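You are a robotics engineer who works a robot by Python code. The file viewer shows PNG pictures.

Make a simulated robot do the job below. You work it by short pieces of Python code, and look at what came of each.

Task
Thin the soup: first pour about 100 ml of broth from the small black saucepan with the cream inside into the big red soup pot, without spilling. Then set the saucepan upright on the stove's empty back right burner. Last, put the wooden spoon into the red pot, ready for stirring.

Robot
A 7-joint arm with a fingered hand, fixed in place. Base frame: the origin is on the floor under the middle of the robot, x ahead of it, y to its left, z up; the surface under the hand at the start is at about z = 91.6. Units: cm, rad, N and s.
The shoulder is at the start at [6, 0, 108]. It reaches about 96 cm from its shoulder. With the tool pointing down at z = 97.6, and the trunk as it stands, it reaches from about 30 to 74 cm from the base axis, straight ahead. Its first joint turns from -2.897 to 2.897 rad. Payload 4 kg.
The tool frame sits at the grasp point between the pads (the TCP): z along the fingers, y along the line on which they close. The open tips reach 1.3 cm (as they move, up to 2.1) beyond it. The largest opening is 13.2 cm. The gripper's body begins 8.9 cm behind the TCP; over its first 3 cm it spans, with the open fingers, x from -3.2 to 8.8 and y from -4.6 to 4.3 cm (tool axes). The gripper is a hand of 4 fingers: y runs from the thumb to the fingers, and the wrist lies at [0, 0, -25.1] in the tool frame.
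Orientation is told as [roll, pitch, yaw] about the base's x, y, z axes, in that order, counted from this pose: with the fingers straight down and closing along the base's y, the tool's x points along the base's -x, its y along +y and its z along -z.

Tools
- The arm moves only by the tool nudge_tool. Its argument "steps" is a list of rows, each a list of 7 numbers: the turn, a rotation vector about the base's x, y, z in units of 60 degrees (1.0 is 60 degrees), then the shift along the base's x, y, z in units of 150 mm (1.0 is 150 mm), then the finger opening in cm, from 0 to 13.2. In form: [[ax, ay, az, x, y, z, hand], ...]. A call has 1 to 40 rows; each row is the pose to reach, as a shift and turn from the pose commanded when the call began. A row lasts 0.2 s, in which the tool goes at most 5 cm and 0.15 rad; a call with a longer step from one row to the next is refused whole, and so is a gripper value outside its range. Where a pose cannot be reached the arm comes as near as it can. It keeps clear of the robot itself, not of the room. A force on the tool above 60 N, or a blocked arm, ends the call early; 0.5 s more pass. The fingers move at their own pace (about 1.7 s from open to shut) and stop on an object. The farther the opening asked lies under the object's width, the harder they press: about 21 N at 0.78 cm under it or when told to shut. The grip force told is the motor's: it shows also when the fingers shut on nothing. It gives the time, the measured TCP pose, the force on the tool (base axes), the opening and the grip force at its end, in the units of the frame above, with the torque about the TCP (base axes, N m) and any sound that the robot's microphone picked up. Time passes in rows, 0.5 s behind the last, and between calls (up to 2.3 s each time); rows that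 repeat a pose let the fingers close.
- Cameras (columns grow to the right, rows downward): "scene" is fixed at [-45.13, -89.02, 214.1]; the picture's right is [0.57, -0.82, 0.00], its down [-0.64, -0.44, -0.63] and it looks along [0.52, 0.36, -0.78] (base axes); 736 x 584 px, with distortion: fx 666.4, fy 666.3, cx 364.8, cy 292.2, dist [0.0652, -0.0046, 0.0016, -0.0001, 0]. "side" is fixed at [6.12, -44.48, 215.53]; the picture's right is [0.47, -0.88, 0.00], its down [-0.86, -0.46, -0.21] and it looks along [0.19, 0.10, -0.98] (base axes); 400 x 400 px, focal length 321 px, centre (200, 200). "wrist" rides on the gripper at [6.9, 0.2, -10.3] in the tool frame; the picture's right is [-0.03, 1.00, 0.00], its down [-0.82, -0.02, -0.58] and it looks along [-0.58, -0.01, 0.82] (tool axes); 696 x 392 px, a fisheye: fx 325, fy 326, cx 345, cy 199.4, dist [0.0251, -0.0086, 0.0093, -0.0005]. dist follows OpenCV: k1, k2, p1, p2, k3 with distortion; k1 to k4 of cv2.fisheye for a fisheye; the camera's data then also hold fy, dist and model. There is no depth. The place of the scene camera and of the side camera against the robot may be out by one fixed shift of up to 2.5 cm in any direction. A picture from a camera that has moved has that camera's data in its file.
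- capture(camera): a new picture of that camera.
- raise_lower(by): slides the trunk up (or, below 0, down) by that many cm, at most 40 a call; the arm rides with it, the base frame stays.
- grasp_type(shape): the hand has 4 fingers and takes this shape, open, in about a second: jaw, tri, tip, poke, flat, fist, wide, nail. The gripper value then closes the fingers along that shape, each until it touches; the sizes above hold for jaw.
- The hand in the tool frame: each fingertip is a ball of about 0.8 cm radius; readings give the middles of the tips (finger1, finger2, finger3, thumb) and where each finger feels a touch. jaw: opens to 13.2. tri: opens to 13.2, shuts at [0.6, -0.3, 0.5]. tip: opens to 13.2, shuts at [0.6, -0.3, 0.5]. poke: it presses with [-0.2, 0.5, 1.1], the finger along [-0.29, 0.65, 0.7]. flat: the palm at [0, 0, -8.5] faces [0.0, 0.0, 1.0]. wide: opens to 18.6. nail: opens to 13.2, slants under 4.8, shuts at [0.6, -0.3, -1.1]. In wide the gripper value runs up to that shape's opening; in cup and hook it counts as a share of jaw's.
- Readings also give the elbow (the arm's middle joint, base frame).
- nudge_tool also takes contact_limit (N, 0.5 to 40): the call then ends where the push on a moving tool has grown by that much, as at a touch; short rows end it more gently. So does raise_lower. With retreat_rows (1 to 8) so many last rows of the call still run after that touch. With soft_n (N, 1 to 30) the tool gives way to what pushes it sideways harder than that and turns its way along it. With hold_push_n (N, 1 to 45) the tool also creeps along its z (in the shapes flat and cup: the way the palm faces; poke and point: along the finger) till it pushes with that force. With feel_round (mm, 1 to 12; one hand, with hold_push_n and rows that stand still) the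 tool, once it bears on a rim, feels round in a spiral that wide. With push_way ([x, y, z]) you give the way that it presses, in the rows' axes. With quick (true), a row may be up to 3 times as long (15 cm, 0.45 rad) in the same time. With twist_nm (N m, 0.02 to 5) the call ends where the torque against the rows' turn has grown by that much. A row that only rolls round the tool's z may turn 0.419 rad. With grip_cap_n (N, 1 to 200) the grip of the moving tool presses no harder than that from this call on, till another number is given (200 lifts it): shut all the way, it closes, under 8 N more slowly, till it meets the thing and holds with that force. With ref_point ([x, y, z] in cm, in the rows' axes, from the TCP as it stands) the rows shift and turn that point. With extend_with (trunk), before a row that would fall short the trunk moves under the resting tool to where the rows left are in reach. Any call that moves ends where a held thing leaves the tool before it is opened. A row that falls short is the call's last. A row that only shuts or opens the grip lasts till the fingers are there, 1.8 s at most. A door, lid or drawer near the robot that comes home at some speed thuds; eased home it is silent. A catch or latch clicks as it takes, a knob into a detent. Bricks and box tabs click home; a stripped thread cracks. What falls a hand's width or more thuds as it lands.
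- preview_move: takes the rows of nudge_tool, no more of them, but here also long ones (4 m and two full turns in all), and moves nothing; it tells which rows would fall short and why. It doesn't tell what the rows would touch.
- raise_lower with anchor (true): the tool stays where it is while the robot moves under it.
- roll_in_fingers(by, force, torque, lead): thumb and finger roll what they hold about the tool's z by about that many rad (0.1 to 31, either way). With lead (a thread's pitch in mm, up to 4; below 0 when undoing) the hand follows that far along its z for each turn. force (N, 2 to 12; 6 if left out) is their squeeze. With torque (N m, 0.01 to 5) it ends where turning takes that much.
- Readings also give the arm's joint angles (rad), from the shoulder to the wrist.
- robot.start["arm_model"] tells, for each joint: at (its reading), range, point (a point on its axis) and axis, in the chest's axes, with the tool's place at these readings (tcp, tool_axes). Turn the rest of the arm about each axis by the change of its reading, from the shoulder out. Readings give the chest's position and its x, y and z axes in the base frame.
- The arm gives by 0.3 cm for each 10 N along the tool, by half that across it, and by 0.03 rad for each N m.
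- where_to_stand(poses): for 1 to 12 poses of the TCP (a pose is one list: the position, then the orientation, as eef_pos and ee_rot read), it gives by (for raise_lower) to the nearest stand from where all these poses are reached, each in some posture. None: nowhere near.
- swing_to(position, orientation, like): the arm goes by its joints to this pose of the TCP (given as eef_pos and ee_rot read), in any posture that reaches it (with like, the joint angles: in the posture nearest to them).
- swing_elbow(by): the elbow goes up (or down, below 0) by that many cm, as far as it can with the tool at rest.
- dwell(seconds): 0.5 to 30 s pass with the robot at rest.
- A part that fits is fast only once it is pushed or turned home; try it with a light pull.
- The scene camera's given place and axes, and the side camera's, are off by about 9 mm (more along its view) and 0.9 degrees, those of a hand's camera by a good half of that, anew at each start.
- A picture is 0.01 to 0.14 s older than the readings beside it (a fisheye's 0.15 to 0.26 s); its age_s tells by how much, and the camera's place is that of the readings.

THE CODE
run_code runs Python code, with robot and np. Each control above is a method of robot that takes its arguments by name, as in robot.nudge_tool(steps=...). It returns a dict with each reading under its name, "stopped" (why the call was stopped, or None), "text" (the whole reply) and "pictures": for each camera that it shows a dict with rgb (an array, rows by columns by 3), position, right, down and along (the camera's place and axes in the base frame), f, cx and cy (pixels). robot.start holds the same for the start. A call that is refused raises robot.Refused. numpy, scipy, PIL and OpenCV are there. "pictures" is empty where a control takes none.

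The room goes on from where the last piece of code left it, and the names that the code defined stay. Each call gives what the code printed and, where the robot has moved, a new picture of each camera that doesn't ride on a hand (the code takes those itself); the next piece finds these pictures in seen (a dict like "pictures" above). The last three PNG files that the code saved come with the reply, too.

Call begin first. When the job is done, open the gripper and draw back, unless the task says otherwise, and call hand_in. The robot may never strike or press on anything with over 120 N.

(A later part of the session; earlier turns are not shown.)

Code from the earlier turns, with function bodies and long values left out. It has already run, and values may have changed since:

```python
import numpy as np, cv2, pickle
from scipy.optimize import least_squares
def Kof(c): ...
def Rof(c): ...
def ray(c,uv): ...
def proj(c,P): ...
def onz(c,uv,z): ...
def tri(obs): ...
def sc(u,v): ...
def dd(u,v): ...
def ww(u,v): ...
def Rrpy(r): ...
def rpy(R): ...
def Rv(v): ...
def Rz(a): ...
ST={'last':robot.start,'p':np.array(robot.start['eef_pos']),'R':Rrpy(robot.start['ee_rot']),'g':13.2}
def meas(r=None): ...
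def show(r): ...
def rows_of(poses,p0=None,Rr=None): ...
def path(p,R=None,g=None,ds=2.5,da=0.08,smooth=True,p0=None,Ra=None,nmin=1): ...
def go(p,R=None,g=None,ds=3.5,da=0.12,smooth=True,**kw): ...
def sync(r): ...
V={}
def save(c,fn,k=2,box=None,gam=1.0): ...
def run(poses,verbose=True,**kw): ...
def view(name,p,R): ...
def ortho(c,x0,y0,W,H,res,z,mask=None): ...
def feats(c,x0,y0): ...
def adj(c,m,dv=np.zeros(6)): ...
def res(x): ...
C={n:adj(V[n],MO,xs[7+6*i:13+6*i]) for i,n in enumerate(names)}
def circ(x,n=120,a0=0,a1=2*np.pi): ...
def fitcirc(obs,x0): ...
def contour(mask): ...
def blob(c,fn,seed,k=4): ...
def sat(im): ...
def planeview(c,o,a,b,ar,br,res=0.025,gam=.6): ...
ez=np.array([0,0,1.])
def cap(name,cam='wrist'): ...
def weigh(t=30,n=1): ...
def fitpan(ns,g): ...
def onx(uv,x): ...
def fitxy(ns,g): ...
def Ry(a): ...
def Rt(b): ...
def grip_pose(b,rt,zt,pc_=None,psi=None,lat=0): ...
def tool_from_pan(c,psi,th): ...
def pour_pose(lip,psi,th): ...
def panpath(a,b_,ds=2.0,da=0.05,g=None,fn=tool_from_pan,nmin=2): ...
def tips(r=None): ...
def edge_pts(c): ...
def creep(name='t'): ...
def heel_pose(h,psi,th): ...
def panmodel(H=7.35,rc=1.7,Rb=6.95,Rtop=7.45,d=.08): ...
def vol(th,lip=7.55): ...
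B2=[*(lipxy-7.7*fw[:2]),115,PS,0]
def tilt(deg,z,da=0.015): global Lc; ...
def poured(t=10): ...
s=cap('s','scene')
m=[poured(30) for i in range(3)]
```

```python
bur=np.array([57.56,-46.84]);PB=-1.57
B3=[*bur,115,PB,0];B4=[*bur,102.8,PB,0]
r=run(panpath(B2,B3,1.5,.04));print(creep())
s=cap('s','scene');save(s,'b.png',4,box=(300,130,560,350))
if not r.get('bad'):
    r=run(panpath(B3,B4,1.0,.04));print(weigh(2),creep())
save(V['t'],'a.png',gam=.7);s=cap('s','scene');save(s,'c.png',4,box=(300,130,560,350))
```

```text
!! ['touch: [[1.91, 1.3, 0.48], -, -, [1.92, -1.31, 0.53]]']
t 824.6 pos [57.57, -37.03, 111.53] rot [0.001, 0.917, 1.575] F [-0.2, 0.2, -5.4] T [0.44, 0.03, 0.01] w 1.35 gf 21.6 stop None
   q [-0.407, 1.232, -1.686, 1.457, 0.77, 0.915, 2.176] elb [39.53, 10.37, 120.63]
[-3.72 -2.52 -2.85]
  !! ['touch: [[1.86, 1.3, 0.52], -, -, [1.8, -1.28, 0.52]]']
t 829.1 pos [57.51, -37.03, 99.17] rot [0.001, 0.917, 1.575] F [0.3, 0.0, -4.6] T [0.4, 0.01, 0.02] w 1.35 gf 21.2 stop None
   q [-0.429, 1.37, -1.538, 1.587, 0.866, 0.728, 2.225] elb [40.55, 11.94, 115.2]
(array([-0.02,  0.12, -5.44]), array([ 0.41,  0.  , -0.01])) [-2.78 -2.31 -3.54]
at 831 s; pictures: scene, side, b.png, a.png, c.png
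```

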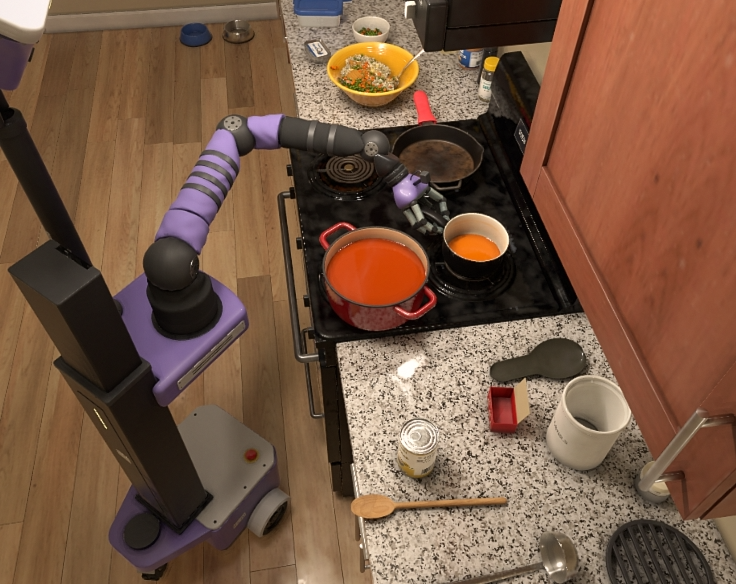

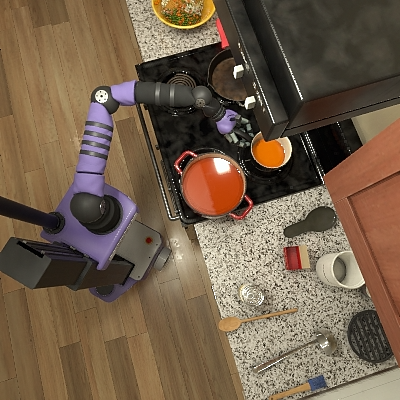

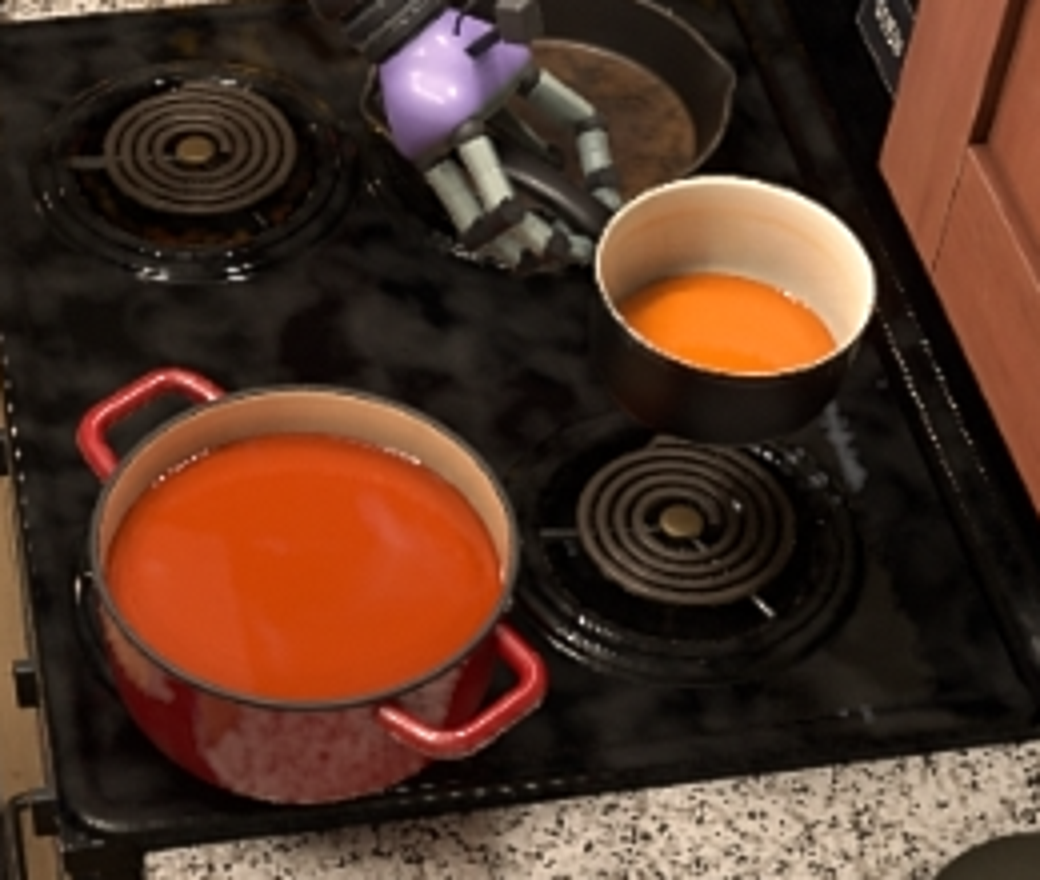

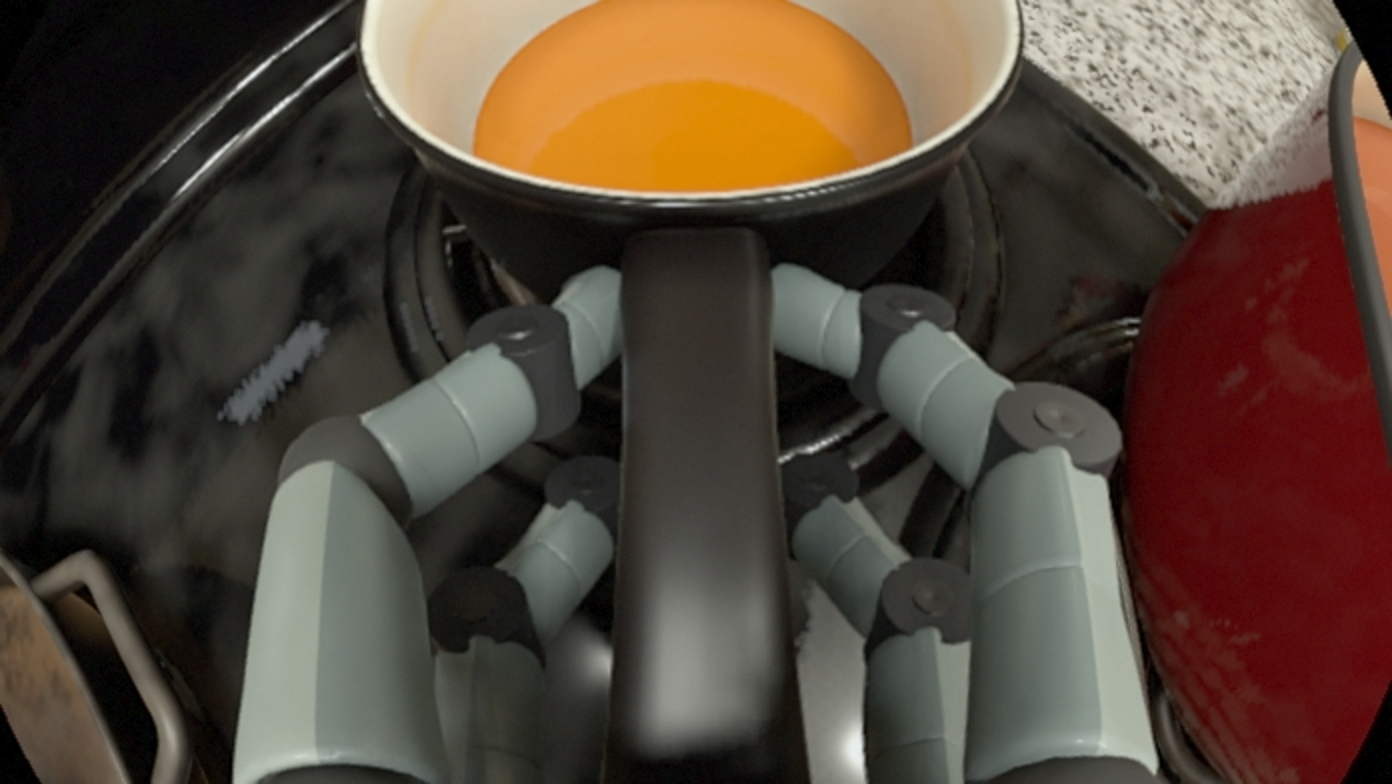

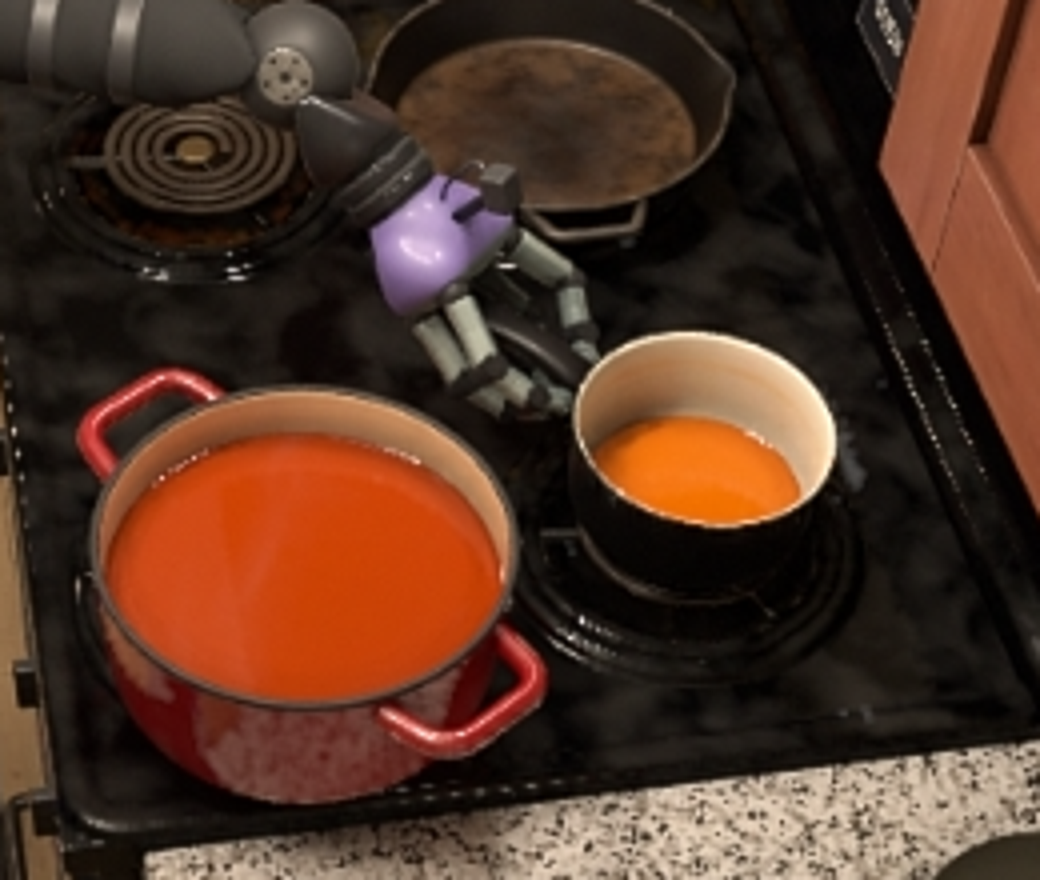

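```python
for z in np.arange(102.5,100.2,-0.2):
    r=run([(*tool_from_pan([*bur,z],PB,0),0.0)],verbose=False)
    if r.get('bad'): break
    F,T=weigh(1);print(round(z,1),F,T)
    if F[2]>-0.9: break
zset=z
```

```text
!! ['touch: [[1.85, 1.37, 0.53], -, -, [1.94, -1.26, 0.49]]']
102.5 [-0.23 -0.15 -5.16] [0.42 0.   0.03]
  !! ['touch: [[1.9, 1.28, 0.56], -, -, [1.8, -1.32, 0.59]]']
102.3 [-0.07  0.12 -5.3 ] [0.42 0.02 0.01]
  !! ['touch: [[1.93, 1.33, 0.49], -, -, [1.92, -1.29, 0.45]]']
102.1 [-0.09  0.16 -5.1 ] [ 0.45 -0.01  0.01]
  !! ['touch: [[1.79, 1.32, 0.51], -, -, [1.94, -1.29, 0.47]]']
101.9 [ 0.06  0.12 -5.56] [0.43 0.01 0.  ]
  !! ['touch: [[1.84, 1.28, 0.49], -, -, [1.99, -1.3, 0.51]]']
101.7 [-0.19 -0.17 -5.11] [0.4  0.   0.03]
  !! ['touch: [[1.9, 1.31, 0.57], -, -, [1.94, -1.36, 0.54]]']
101.5 [ 0.39  0.41 -4.23] [0.21 0.05 0.01]
  !! ['touch: [[1.83, 1.3, 0.56], -, -, [1.85, -1.24, 0.49]]']
101.3 [ 0.14 -0.46 -3.49] [0.08 0.03 0.03]
  !! ['touch: [[1.86, 1.28, 0.49], -, -, [1.84, -1.26, 0.44]]']
101.1 [ 0.07  1.43 -2.67] [0.03 0.02 0.01]
  !! ['touch: [[1.88, 1.31, 0.54], -, -, [1.98, -1.23, 0.51]]']
100.9 [ 0.86 -1.36  0.49] [0.01 0.05 0.  ]
at 845 s; pictures: scene, side
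```

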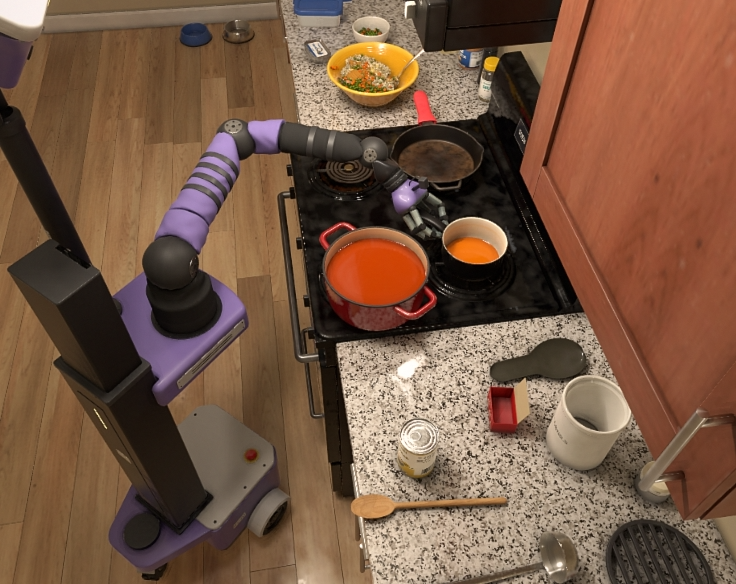

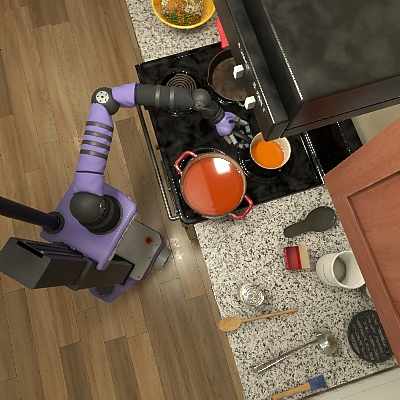

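```python
p,R=ST['p'],ST['R']
r=run([(p,R,5.5)]*3);F,T=weigh(1.5);print(F,T,ST['last']['fingertips'],ST['last'].get('touch'))
save(cap('t'),'a.png',gam=.7)
ft=np.array(ST['last']['fingertips'])
if np.abs(ft[:,1]).min()>3.0:
    r=go(p+[0,0,6],R,5.5,ds=.6,contact_limit=2.5)
    if not r.get('bad'): r=go(p+[0,0,18],R,5.5)
robot.dwell(seconds=.5);save(cap('t'),'b.png',gam=.7);s=cap('s','scene');save(s,'c.png',4,box=(300,130,560,350))
```

```text
!! ['mean force: [-0.15, 0.02, -0.04]']
t 847.6 pos [57.5, -36.9, 97.42] rot [0.005, 0.927, 1.576] F [-0.8, -0.9, -0.1] T [0.0, -0.03, -0.04] w 5.59 gf 0.0 stop None
   q [-0.436, 1.419, -1.529, 1.599, 0.904, 0.707, 2.232] elb [40.71, 11.91, 113.64]
[-0.01  0.06 -0.09] [0.   0.01 0.01] [[1.78, 3.61, 0.44], [-1.74, 3.55, 0.55], [-1.76, -3.53, 0.46], [1.74, -3.62, 0.5]] None
t 852.7 pos [57.48, -36.78, 103.31] rot [-0.001, 0.916, 1.574] F [0.8, -0.5, -0.2] T [-0.02, -0.01, 0.01] w 5.59 gf 0.0 stop None
   q [-0.428, 1.328, -1.592, 1.559, 0.841, 0.785, 2.203] elb [40.19, 10.85, 116.93]
t 854.5 pos [57.44, -36.93, 115.32] rot [-0.001, 0.916, 1.574] F [-0.1, 0.1, 0.6] T [-0.01, 0.01, 0.0] w 5.59 gf 0.0 stop None
   q [-0.387, 1.185, -1.728, 1.386, 0.74, 0.986, 2.168] elb [38.9, 9.57, 122.38]
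at 855 s; pictures: scene, side, a.png, b.png, c.png
```

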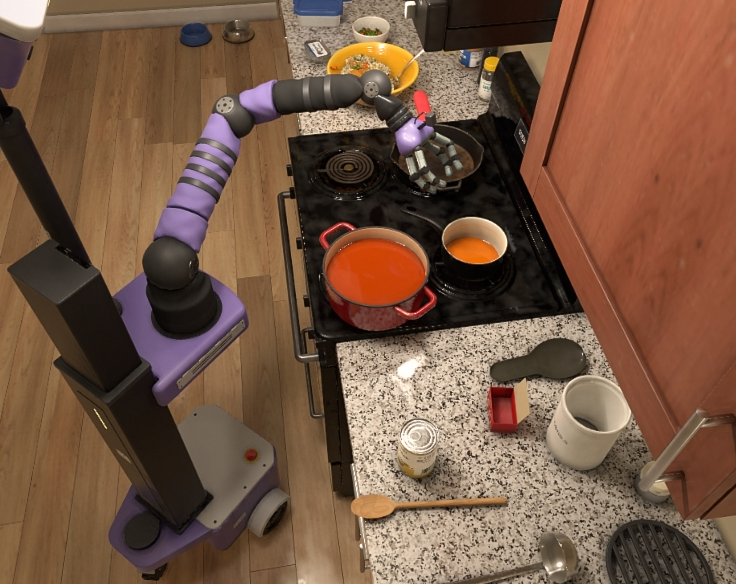

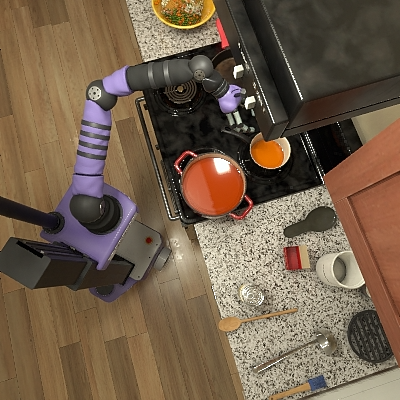

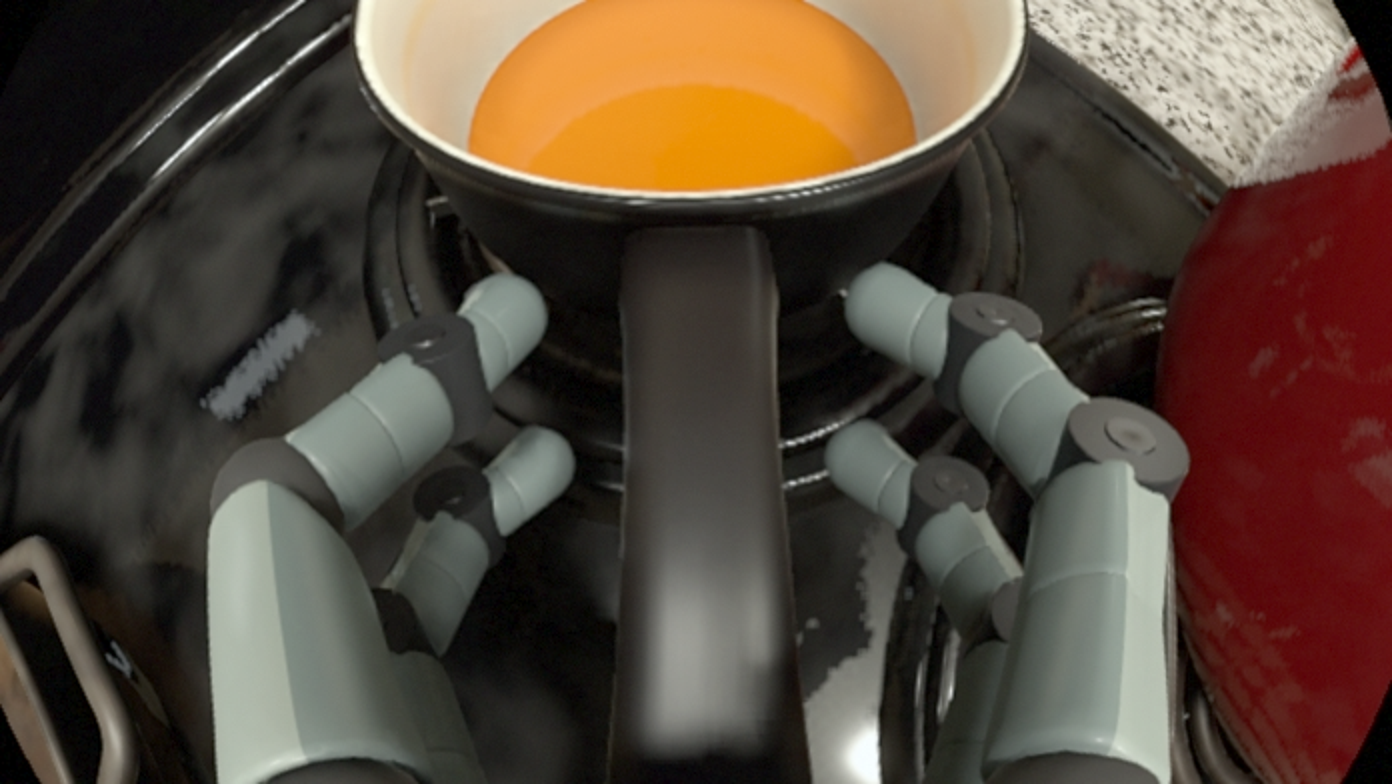

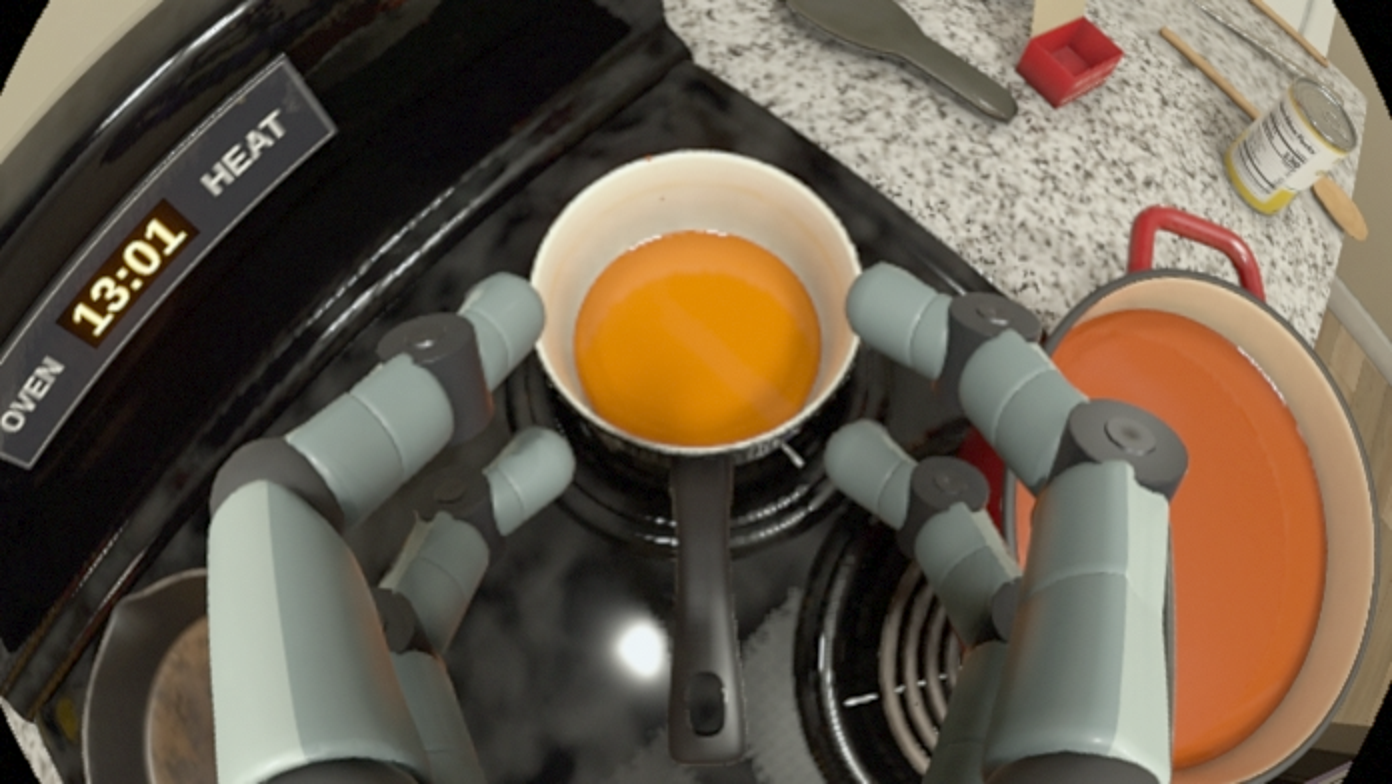

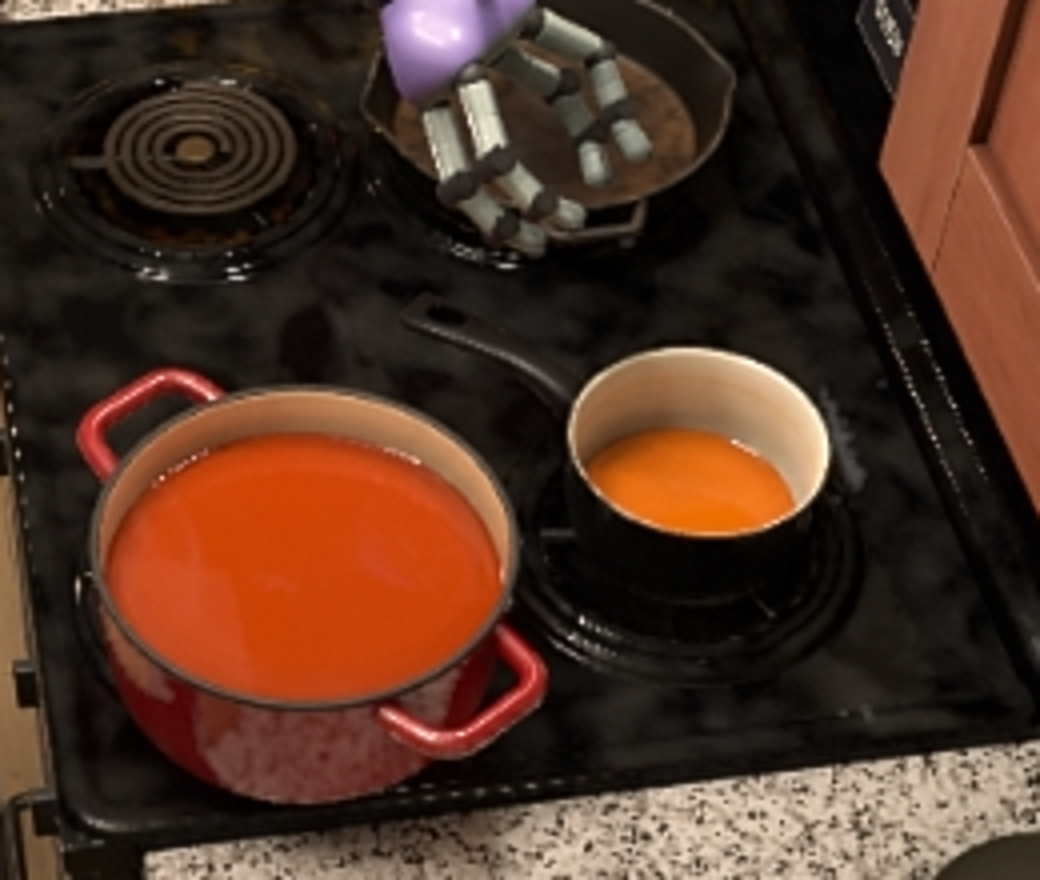

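```python
c=V['t'];uv=blob(c,lambda im:(im[...,0]>70)&(im[...,0].astype(int)-im[...,2]>5),ww(700,340));Q=onz(c,uv,100.98)[:,:2];Q=Q[np.abs(np.linalg.norm(Q-bur,axis=1)-7.75)<.8]
print('pan now',least_squares(lambda x:np.linalg.norm(Q-x[:2],axis=1)-x[2],[*bur,7.7],loss='soft_l1',f_scale=.05).x)
E,e1=tri([(C['w9'],ww(643,522)),(C['w10'],ww(651,543)),(C['w8'],ww(67,264)),(C['w7'],ww(86,419)),(c,ww(1164,32))]);print('end',E,e1)
Tp,e1=tri([(C['w9'],ww(360,251)),(C['w10'],ww(606,82)),(C['w11'],ww(506,283))]);print('tip',Tp,e1)
N,e1=tri([(C['w9'],ww(444,343)),(C['w10'],ww(618,250)),(C['w11'],ww(668,295))]);print('neck',N,e1)
cp_={'w9':[(499,405),(570,348),(641,405),(570,470),(520,450),(620,365)],'w10':[(738,455),(820,379),(915,435),(825,516),(765,500),(885,492)],'w11':[(733,195),(840,89),(953,190),(840,303),(765,272),(920,115)]}
can,e=fitcirc([(C[n],np.array([ww(*q) for q in v])) for n,v in cp_.items()],[5,-65,102,3.7]);print('can',can,e)
sd=(E-N);sd[2]=0;sd/=np.linalg.norm(sd);sn=np.cross(ez,sd);print(sd,np.arctan2(sd[1],sd[0]),'len',np.linalg.norm(E-Tp))
print('can rel. to the tip',(can[:3]-Tp)@sd,(can[:3]-N)@sn,'neck',(N-Tp)@sd,'end',(E-Tp)@sd)
so=N-sd*((N-Tp)@sd);so[2]=0
save(np.vstack([planeview(C[n],so+ez*91.9,sd,sn,(-2,32),(-4,4),gam=1) for n in('w9','w10','w11')]),'a.png',1)
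```

```text
pan now [ 57.451 -46.828   7.748]
end [  9.544 -82.615  91.808] [0.1, 0.19, 0.15, 0.07, 0.34]
tip [ -9.124 -59.907  91.96 ] [0.29, 0.09, 0.37]
neck [ -3.9   -66.434  92.02 ] [0.07, 0.07, 0.01]
can [  6.398 -64.642 101.754   3.724] 0.027352852345458714
[ 0.639 -0.769  0.   ] -0.8775615663946591 len 29.39650027240167
can rel. to the tip 13.561451938386332 9.065584944653672 neck 8.358505281393292 end 29.395712960085238
at 855 s; pictures: a.png
```

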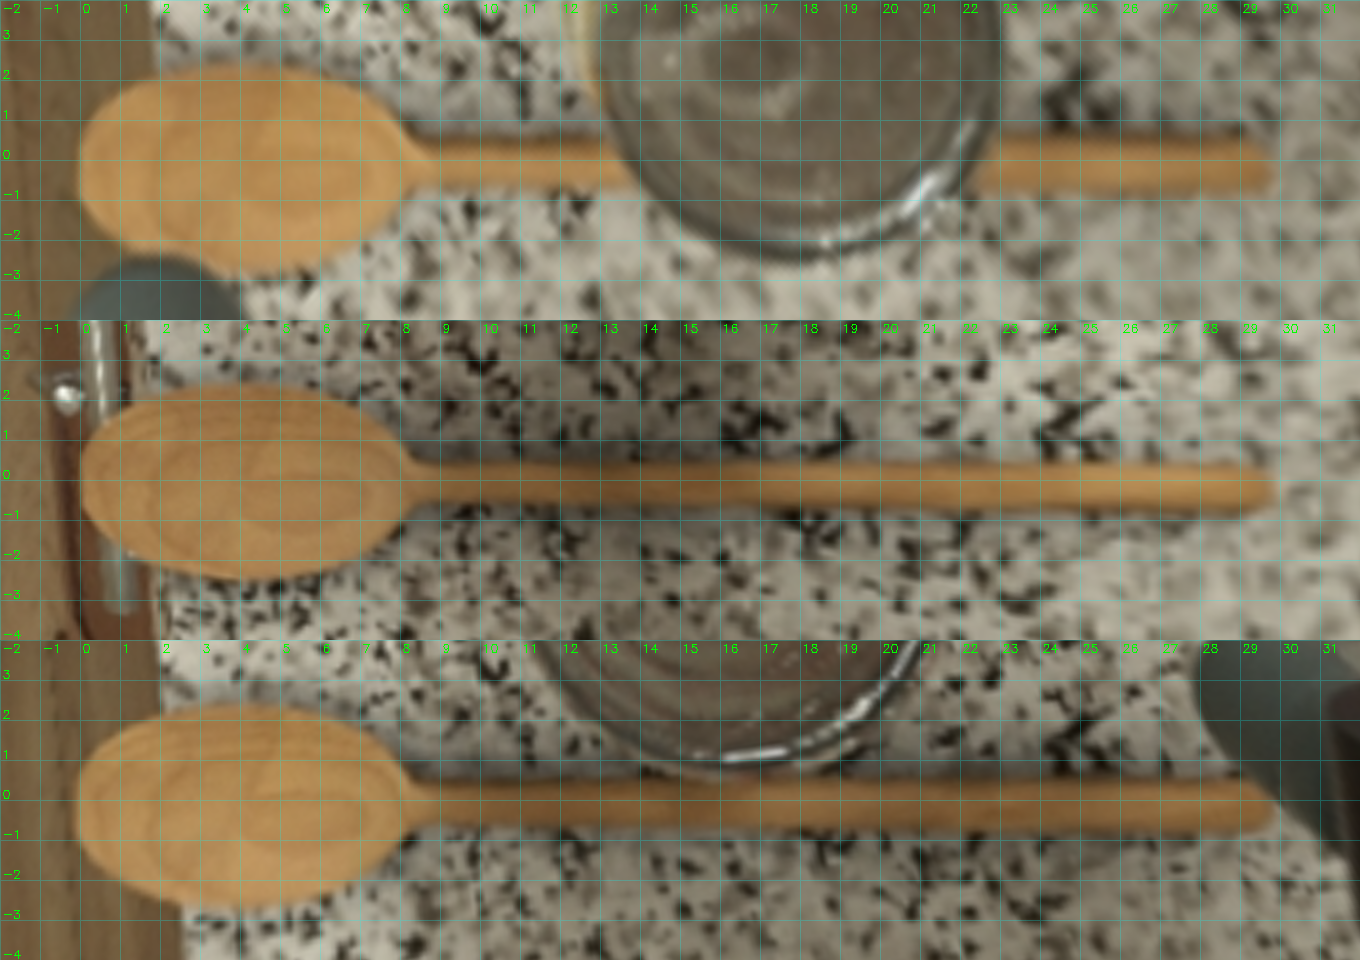

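```python
psS=np.arctan2(sd[1],sd[0]);bS=np.radians(42)
RS=Rz(psS)@Rt(bS)
pin=so+sd*25.5+sn*(-0.17)+ez*92.0
pS=pin-RS@np.array([-1.8,0,.5]);print(pS)
seq=[(np.array([35,-42,120.]),Rz(-1.4)@Rt(.6)),(pS+[0,2,18],RS),(pS+[0,0,8],RS),(pS,RS)]
print(robot.preview_move(steps=rows_of([(a,B,4) for a,B in seq]))['text'])
go(*seq[0],4.0);r=go(*seq[1],4.0)
robot.dwell(seconds=.5);save(cap('s1'),'a.png')
```

```text
[  7.564 -80.499  93.576]
every row is in reach
fingertips at the last pose, as now bent (base frame): [[5.8, -84.1, 94.4], [4.1, -82.0, 92.0], [9.5, -77.5, 92.0], [11.3, -79.5, 94.4]]
t 857.7 pos [34.85, -42.02, 120.0] rot [-0.003, 0.607, 1.74] F [-0.3, -0.1, 0.1] T [-0.03, -0.01, 0.01] w 3.92 gf 0.1 stop None
   q [-0.41, 0.613, -1.792, 1.763, 0.632, 0.932, 1.51] elb [26.25, 4.88, 138.88]
t 862.3 pos [7.32, -78.54, 111.53] rot [0.0, 0.735, 2.267] F [0.6, -0.5, 0.9] T [-0.01, 0.03, 0.0] w 3.92 gf 0.1 stop None
   q [1.569, 1.089, -0.726, 0.436, 1.253, 1.304, 0.548] elb [3.65, -33.79, 122.67]
at 863 s; pictures: scene, side, a.png
```

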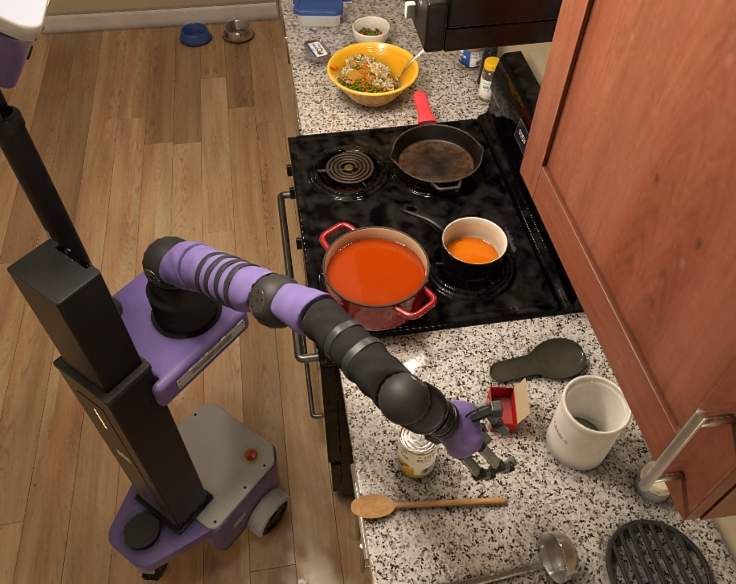

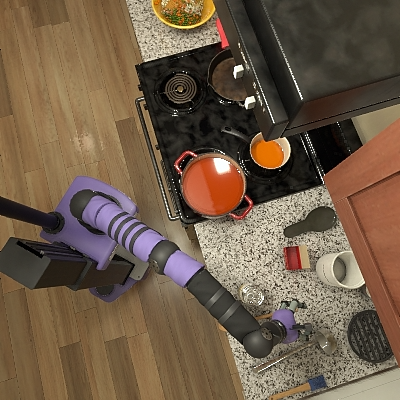

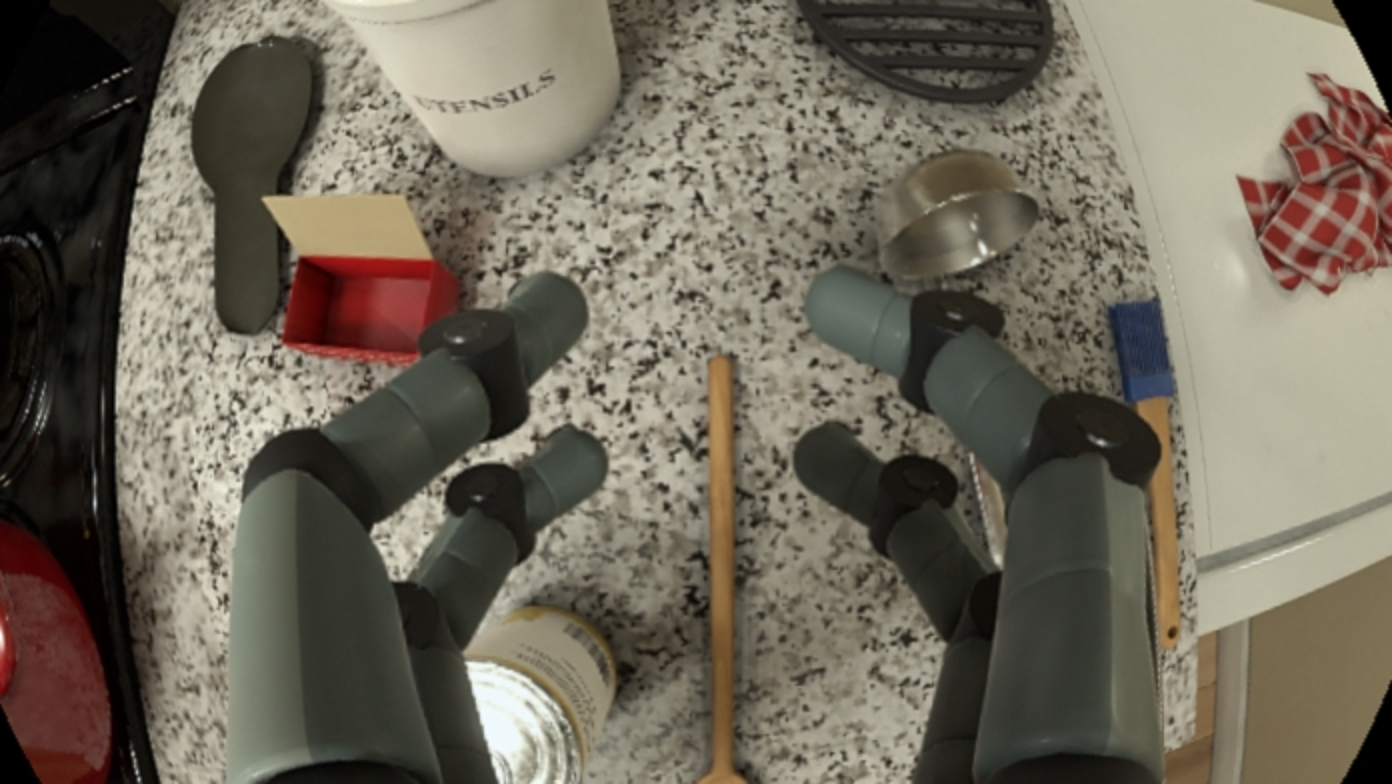

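```python
r=go(pS+[0,0,9],RS,4.0)
r=go(pS+[0,0,2.5],RS,3.5,ds=.8,contact_limit=2.5);print(weigh(1))
c=cap('s2');save(c,'a.png')
print('end',tri([(V['s1'],ww(720,357)),(C['w9'],ww(643,522)),(C['w10'],ww(651,543))]))
save(planeview(c,so+ez*91.8,sd,sn,(14,33),(-5,5),gam=1,res=.02),'b.png',1)
s=cap('s','scene');save(s,'c.png',5,box=(330,370,560,560))
def tipsS():
    r=ST['last'];p,R=meas(r);print([[round(float(v),2) for v in ((q-so)@sd,(q-so)@sn,q[2])] for q in (p+R@np.array(f) for f in r['fingertips'])],r.get('touch'))
tipsS()
```

```text
t 864.3 pos [7.54, -80.51, 102.71] rot [-0.003, 0.733, 2.268] F [0.5, -0.7, -0.3] T [-0.03, 0.01, 0.0] w 3.92 gf 0.0 stop None
   q [1.548, 1.175, -0.668, 0.539, 1.271, 1.168, 0.419] elb [4.49, -35.32, 119.61]
t 868.0 pos [7.35, -80.56, 96.08] rot [-0.003, 0.733, 2.268] F [-0.4, -0.2, 0.2] T [-0.01, 0.01, -0.02] w 3.63 gf 0.1 stop None
   q [1.511, 1.218, -0.674, 0.674, 1.354, 1.082, 0.276] elb [5.56, -35.94, 118.14]
(array([-0.15,  0.01, -0.12]), array([-0.02, -0.02, -0.02]))
end (array([  9.537, -82.824,  91.792]), [0.01, 0.04, 0.04])
[[28.11, -3.0, 96.95], [25.49, -2.97, 94.49], [25.35, 2.21, 94.49], [28.06, 2.16, 96.85]] None
at 869 s; pictures: scene, side, a.png, b.png, c.png
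```

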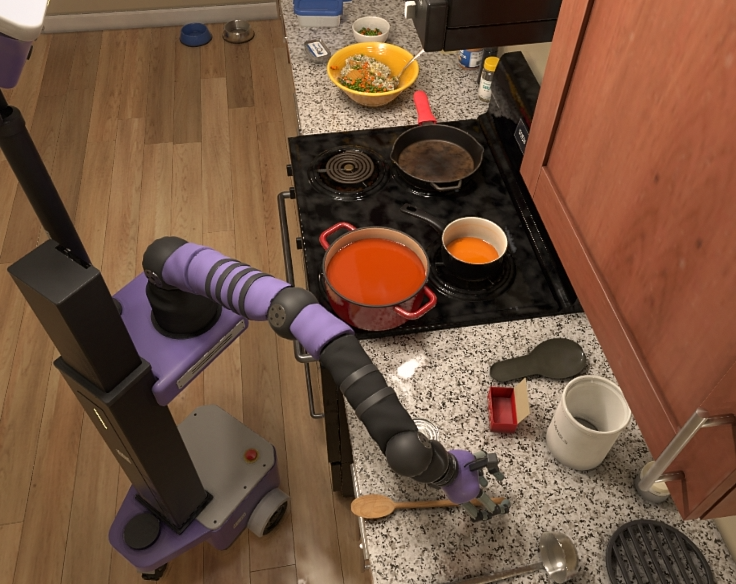

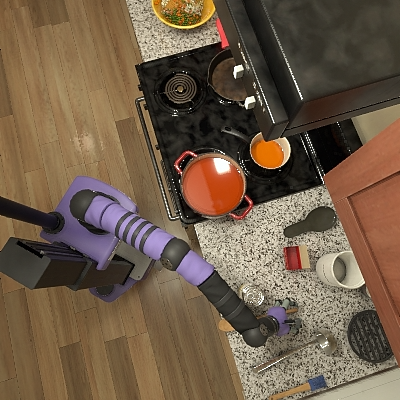

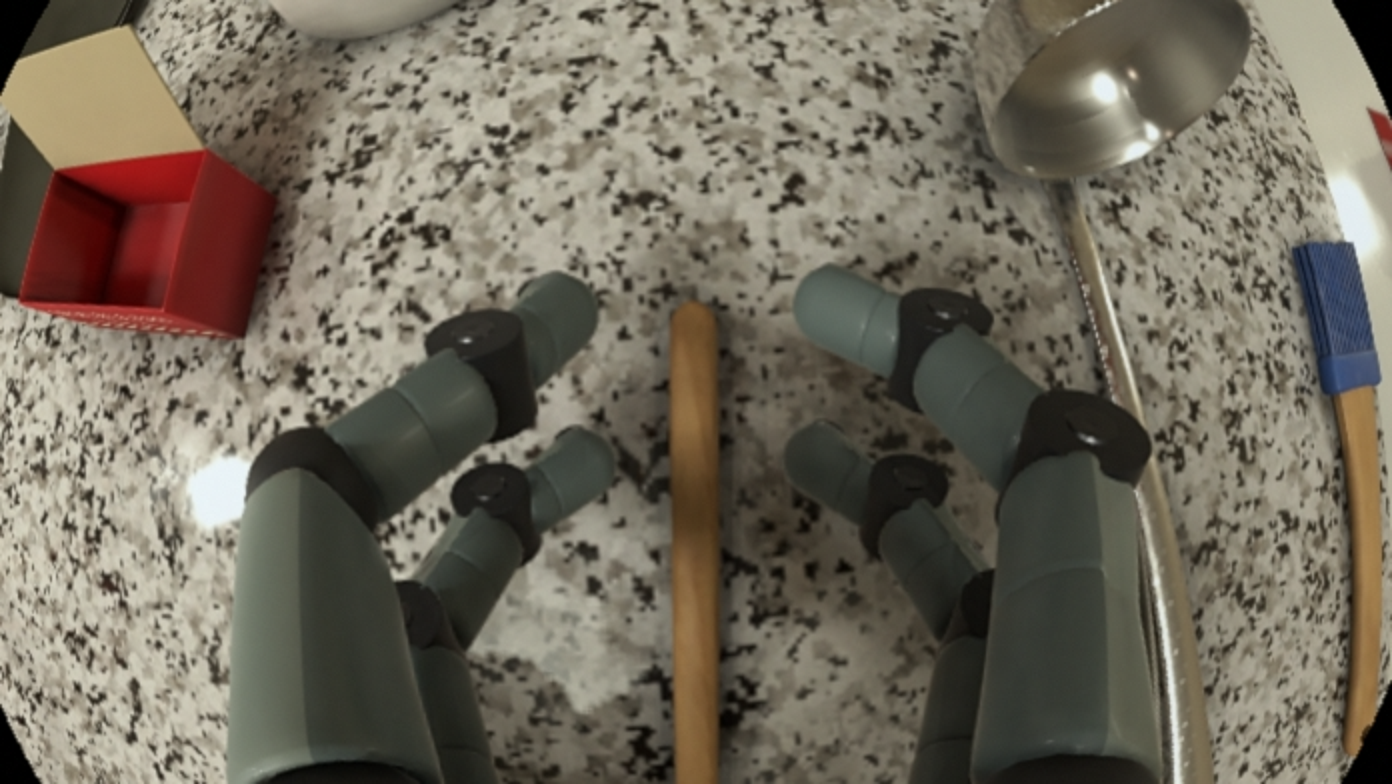

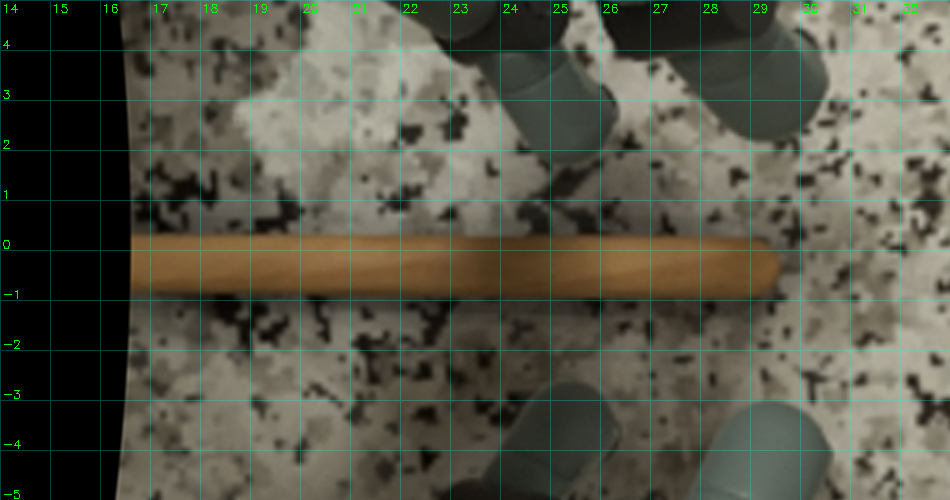

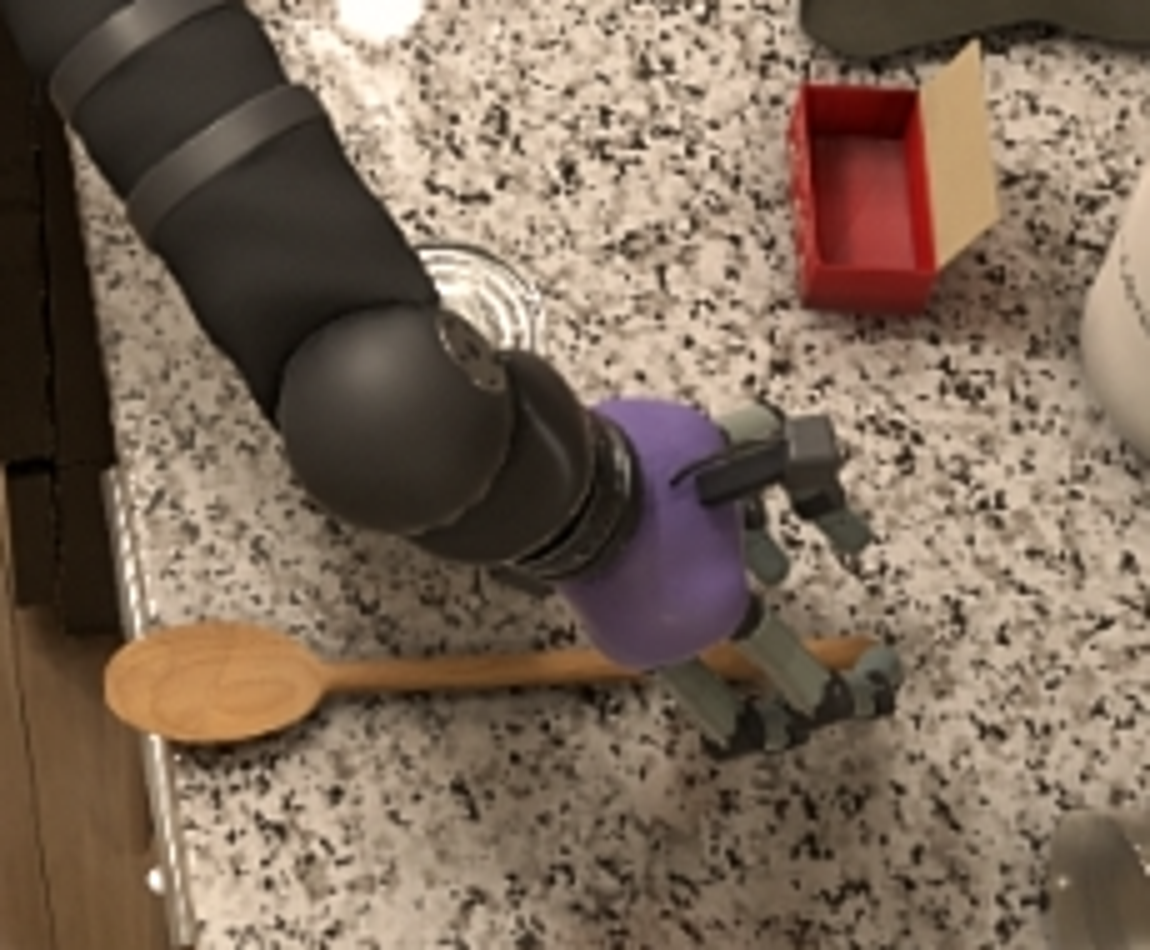

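```python
for dz in (1.8,1.2,0.7,0.4,0.2,0.05,-0.1,-0.25,-0.4,-0.55):
    r=run([(pS+[0,0,dz],RS,3.0)],verbose=False)
    F,T=weigh(1);print(dz,F,T,ST['last']['eef_pos']);tipsS()
    if np.linalg.norm(F)>1.0 or r.get('bad'): break
save(cap('s3'),'a.png')
```

```text
1.8 [ 0.16 -0.2   0.1 ] [ 0.02 -0.03  0.02] [7.34, -80.47, 95.45]
[[28.04, -2.58, 96.29], [25.32, -2.52, 93.92], [25.28, 1.94, 93.78], [27.98, 2.03, 96.36]] None
1.2 [0.03 0.22 0.16] [0.01 0.04 0.01] [7.41, -80.39, 94.82]
[[28.03, -2.47, 95.66], [25.3, -2.41, 93.29], [25.26, 2.05, 93.15], [27.97, 2.14, 95.73]] None
0.7 [-0.06 -0.15 -0.01] [-0.01  0.   -0.03] [7.44, -80.45, 94.29]
[[28.09, -2.49, 95.13], [25.37, -2.43, 92.76], [25.32, 2.03, 92.62], [28.03, 2.12, 95.2]] None
0.4 [ 0.03 -0.11 -0.11] [0.   0.   0.02] [7.45, -80.45, 94.16]
[[28.1, -2.48, 95.0], [25.37, -2.42, 92.63], [25.33, 2.04, 92.49], [28.04, 2.13, 95.07]] None
0.2 [0.05 0.2  0.09] [-0.01  0.   -0.01] [7.46, -80.52, 93.82]
[[28.16, -2.52, 94.66], [25.43, -2.46, 92.29], [25.39, 2.0, 92.15], [28.1, 2.09, 94.73]] None
0.05 [-0.04 -0.14 -0.17] [ 0.01 -0.01  0.03] [7.42, -80.44, 93.67]
[[28.07, -2.5, 94.51], [25.35, -2.44, 92.14], [25.3, 2.02, 92.0], [28.01, 2.11, 94.58]] None
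  !! ['touch: [-, -, [-2.36, -2.2, 1.47], -]']
-0.1 [ 0.41 -0.36  2.1 ] [ 0.04 -0.05 -0.01] [7.45, -80.51, 93.62]
[[28.14, -2.52, 94.45], [25.49, -2.58, 92.08], [25.38, 2.0, 91.95], [28.08, 2.09, 94.54]] [None, [-2.31, 2.16, 1.43], [-2.32, -2.18, 1.43], None]
at 880 s; pictures: scene, side, a.png
```

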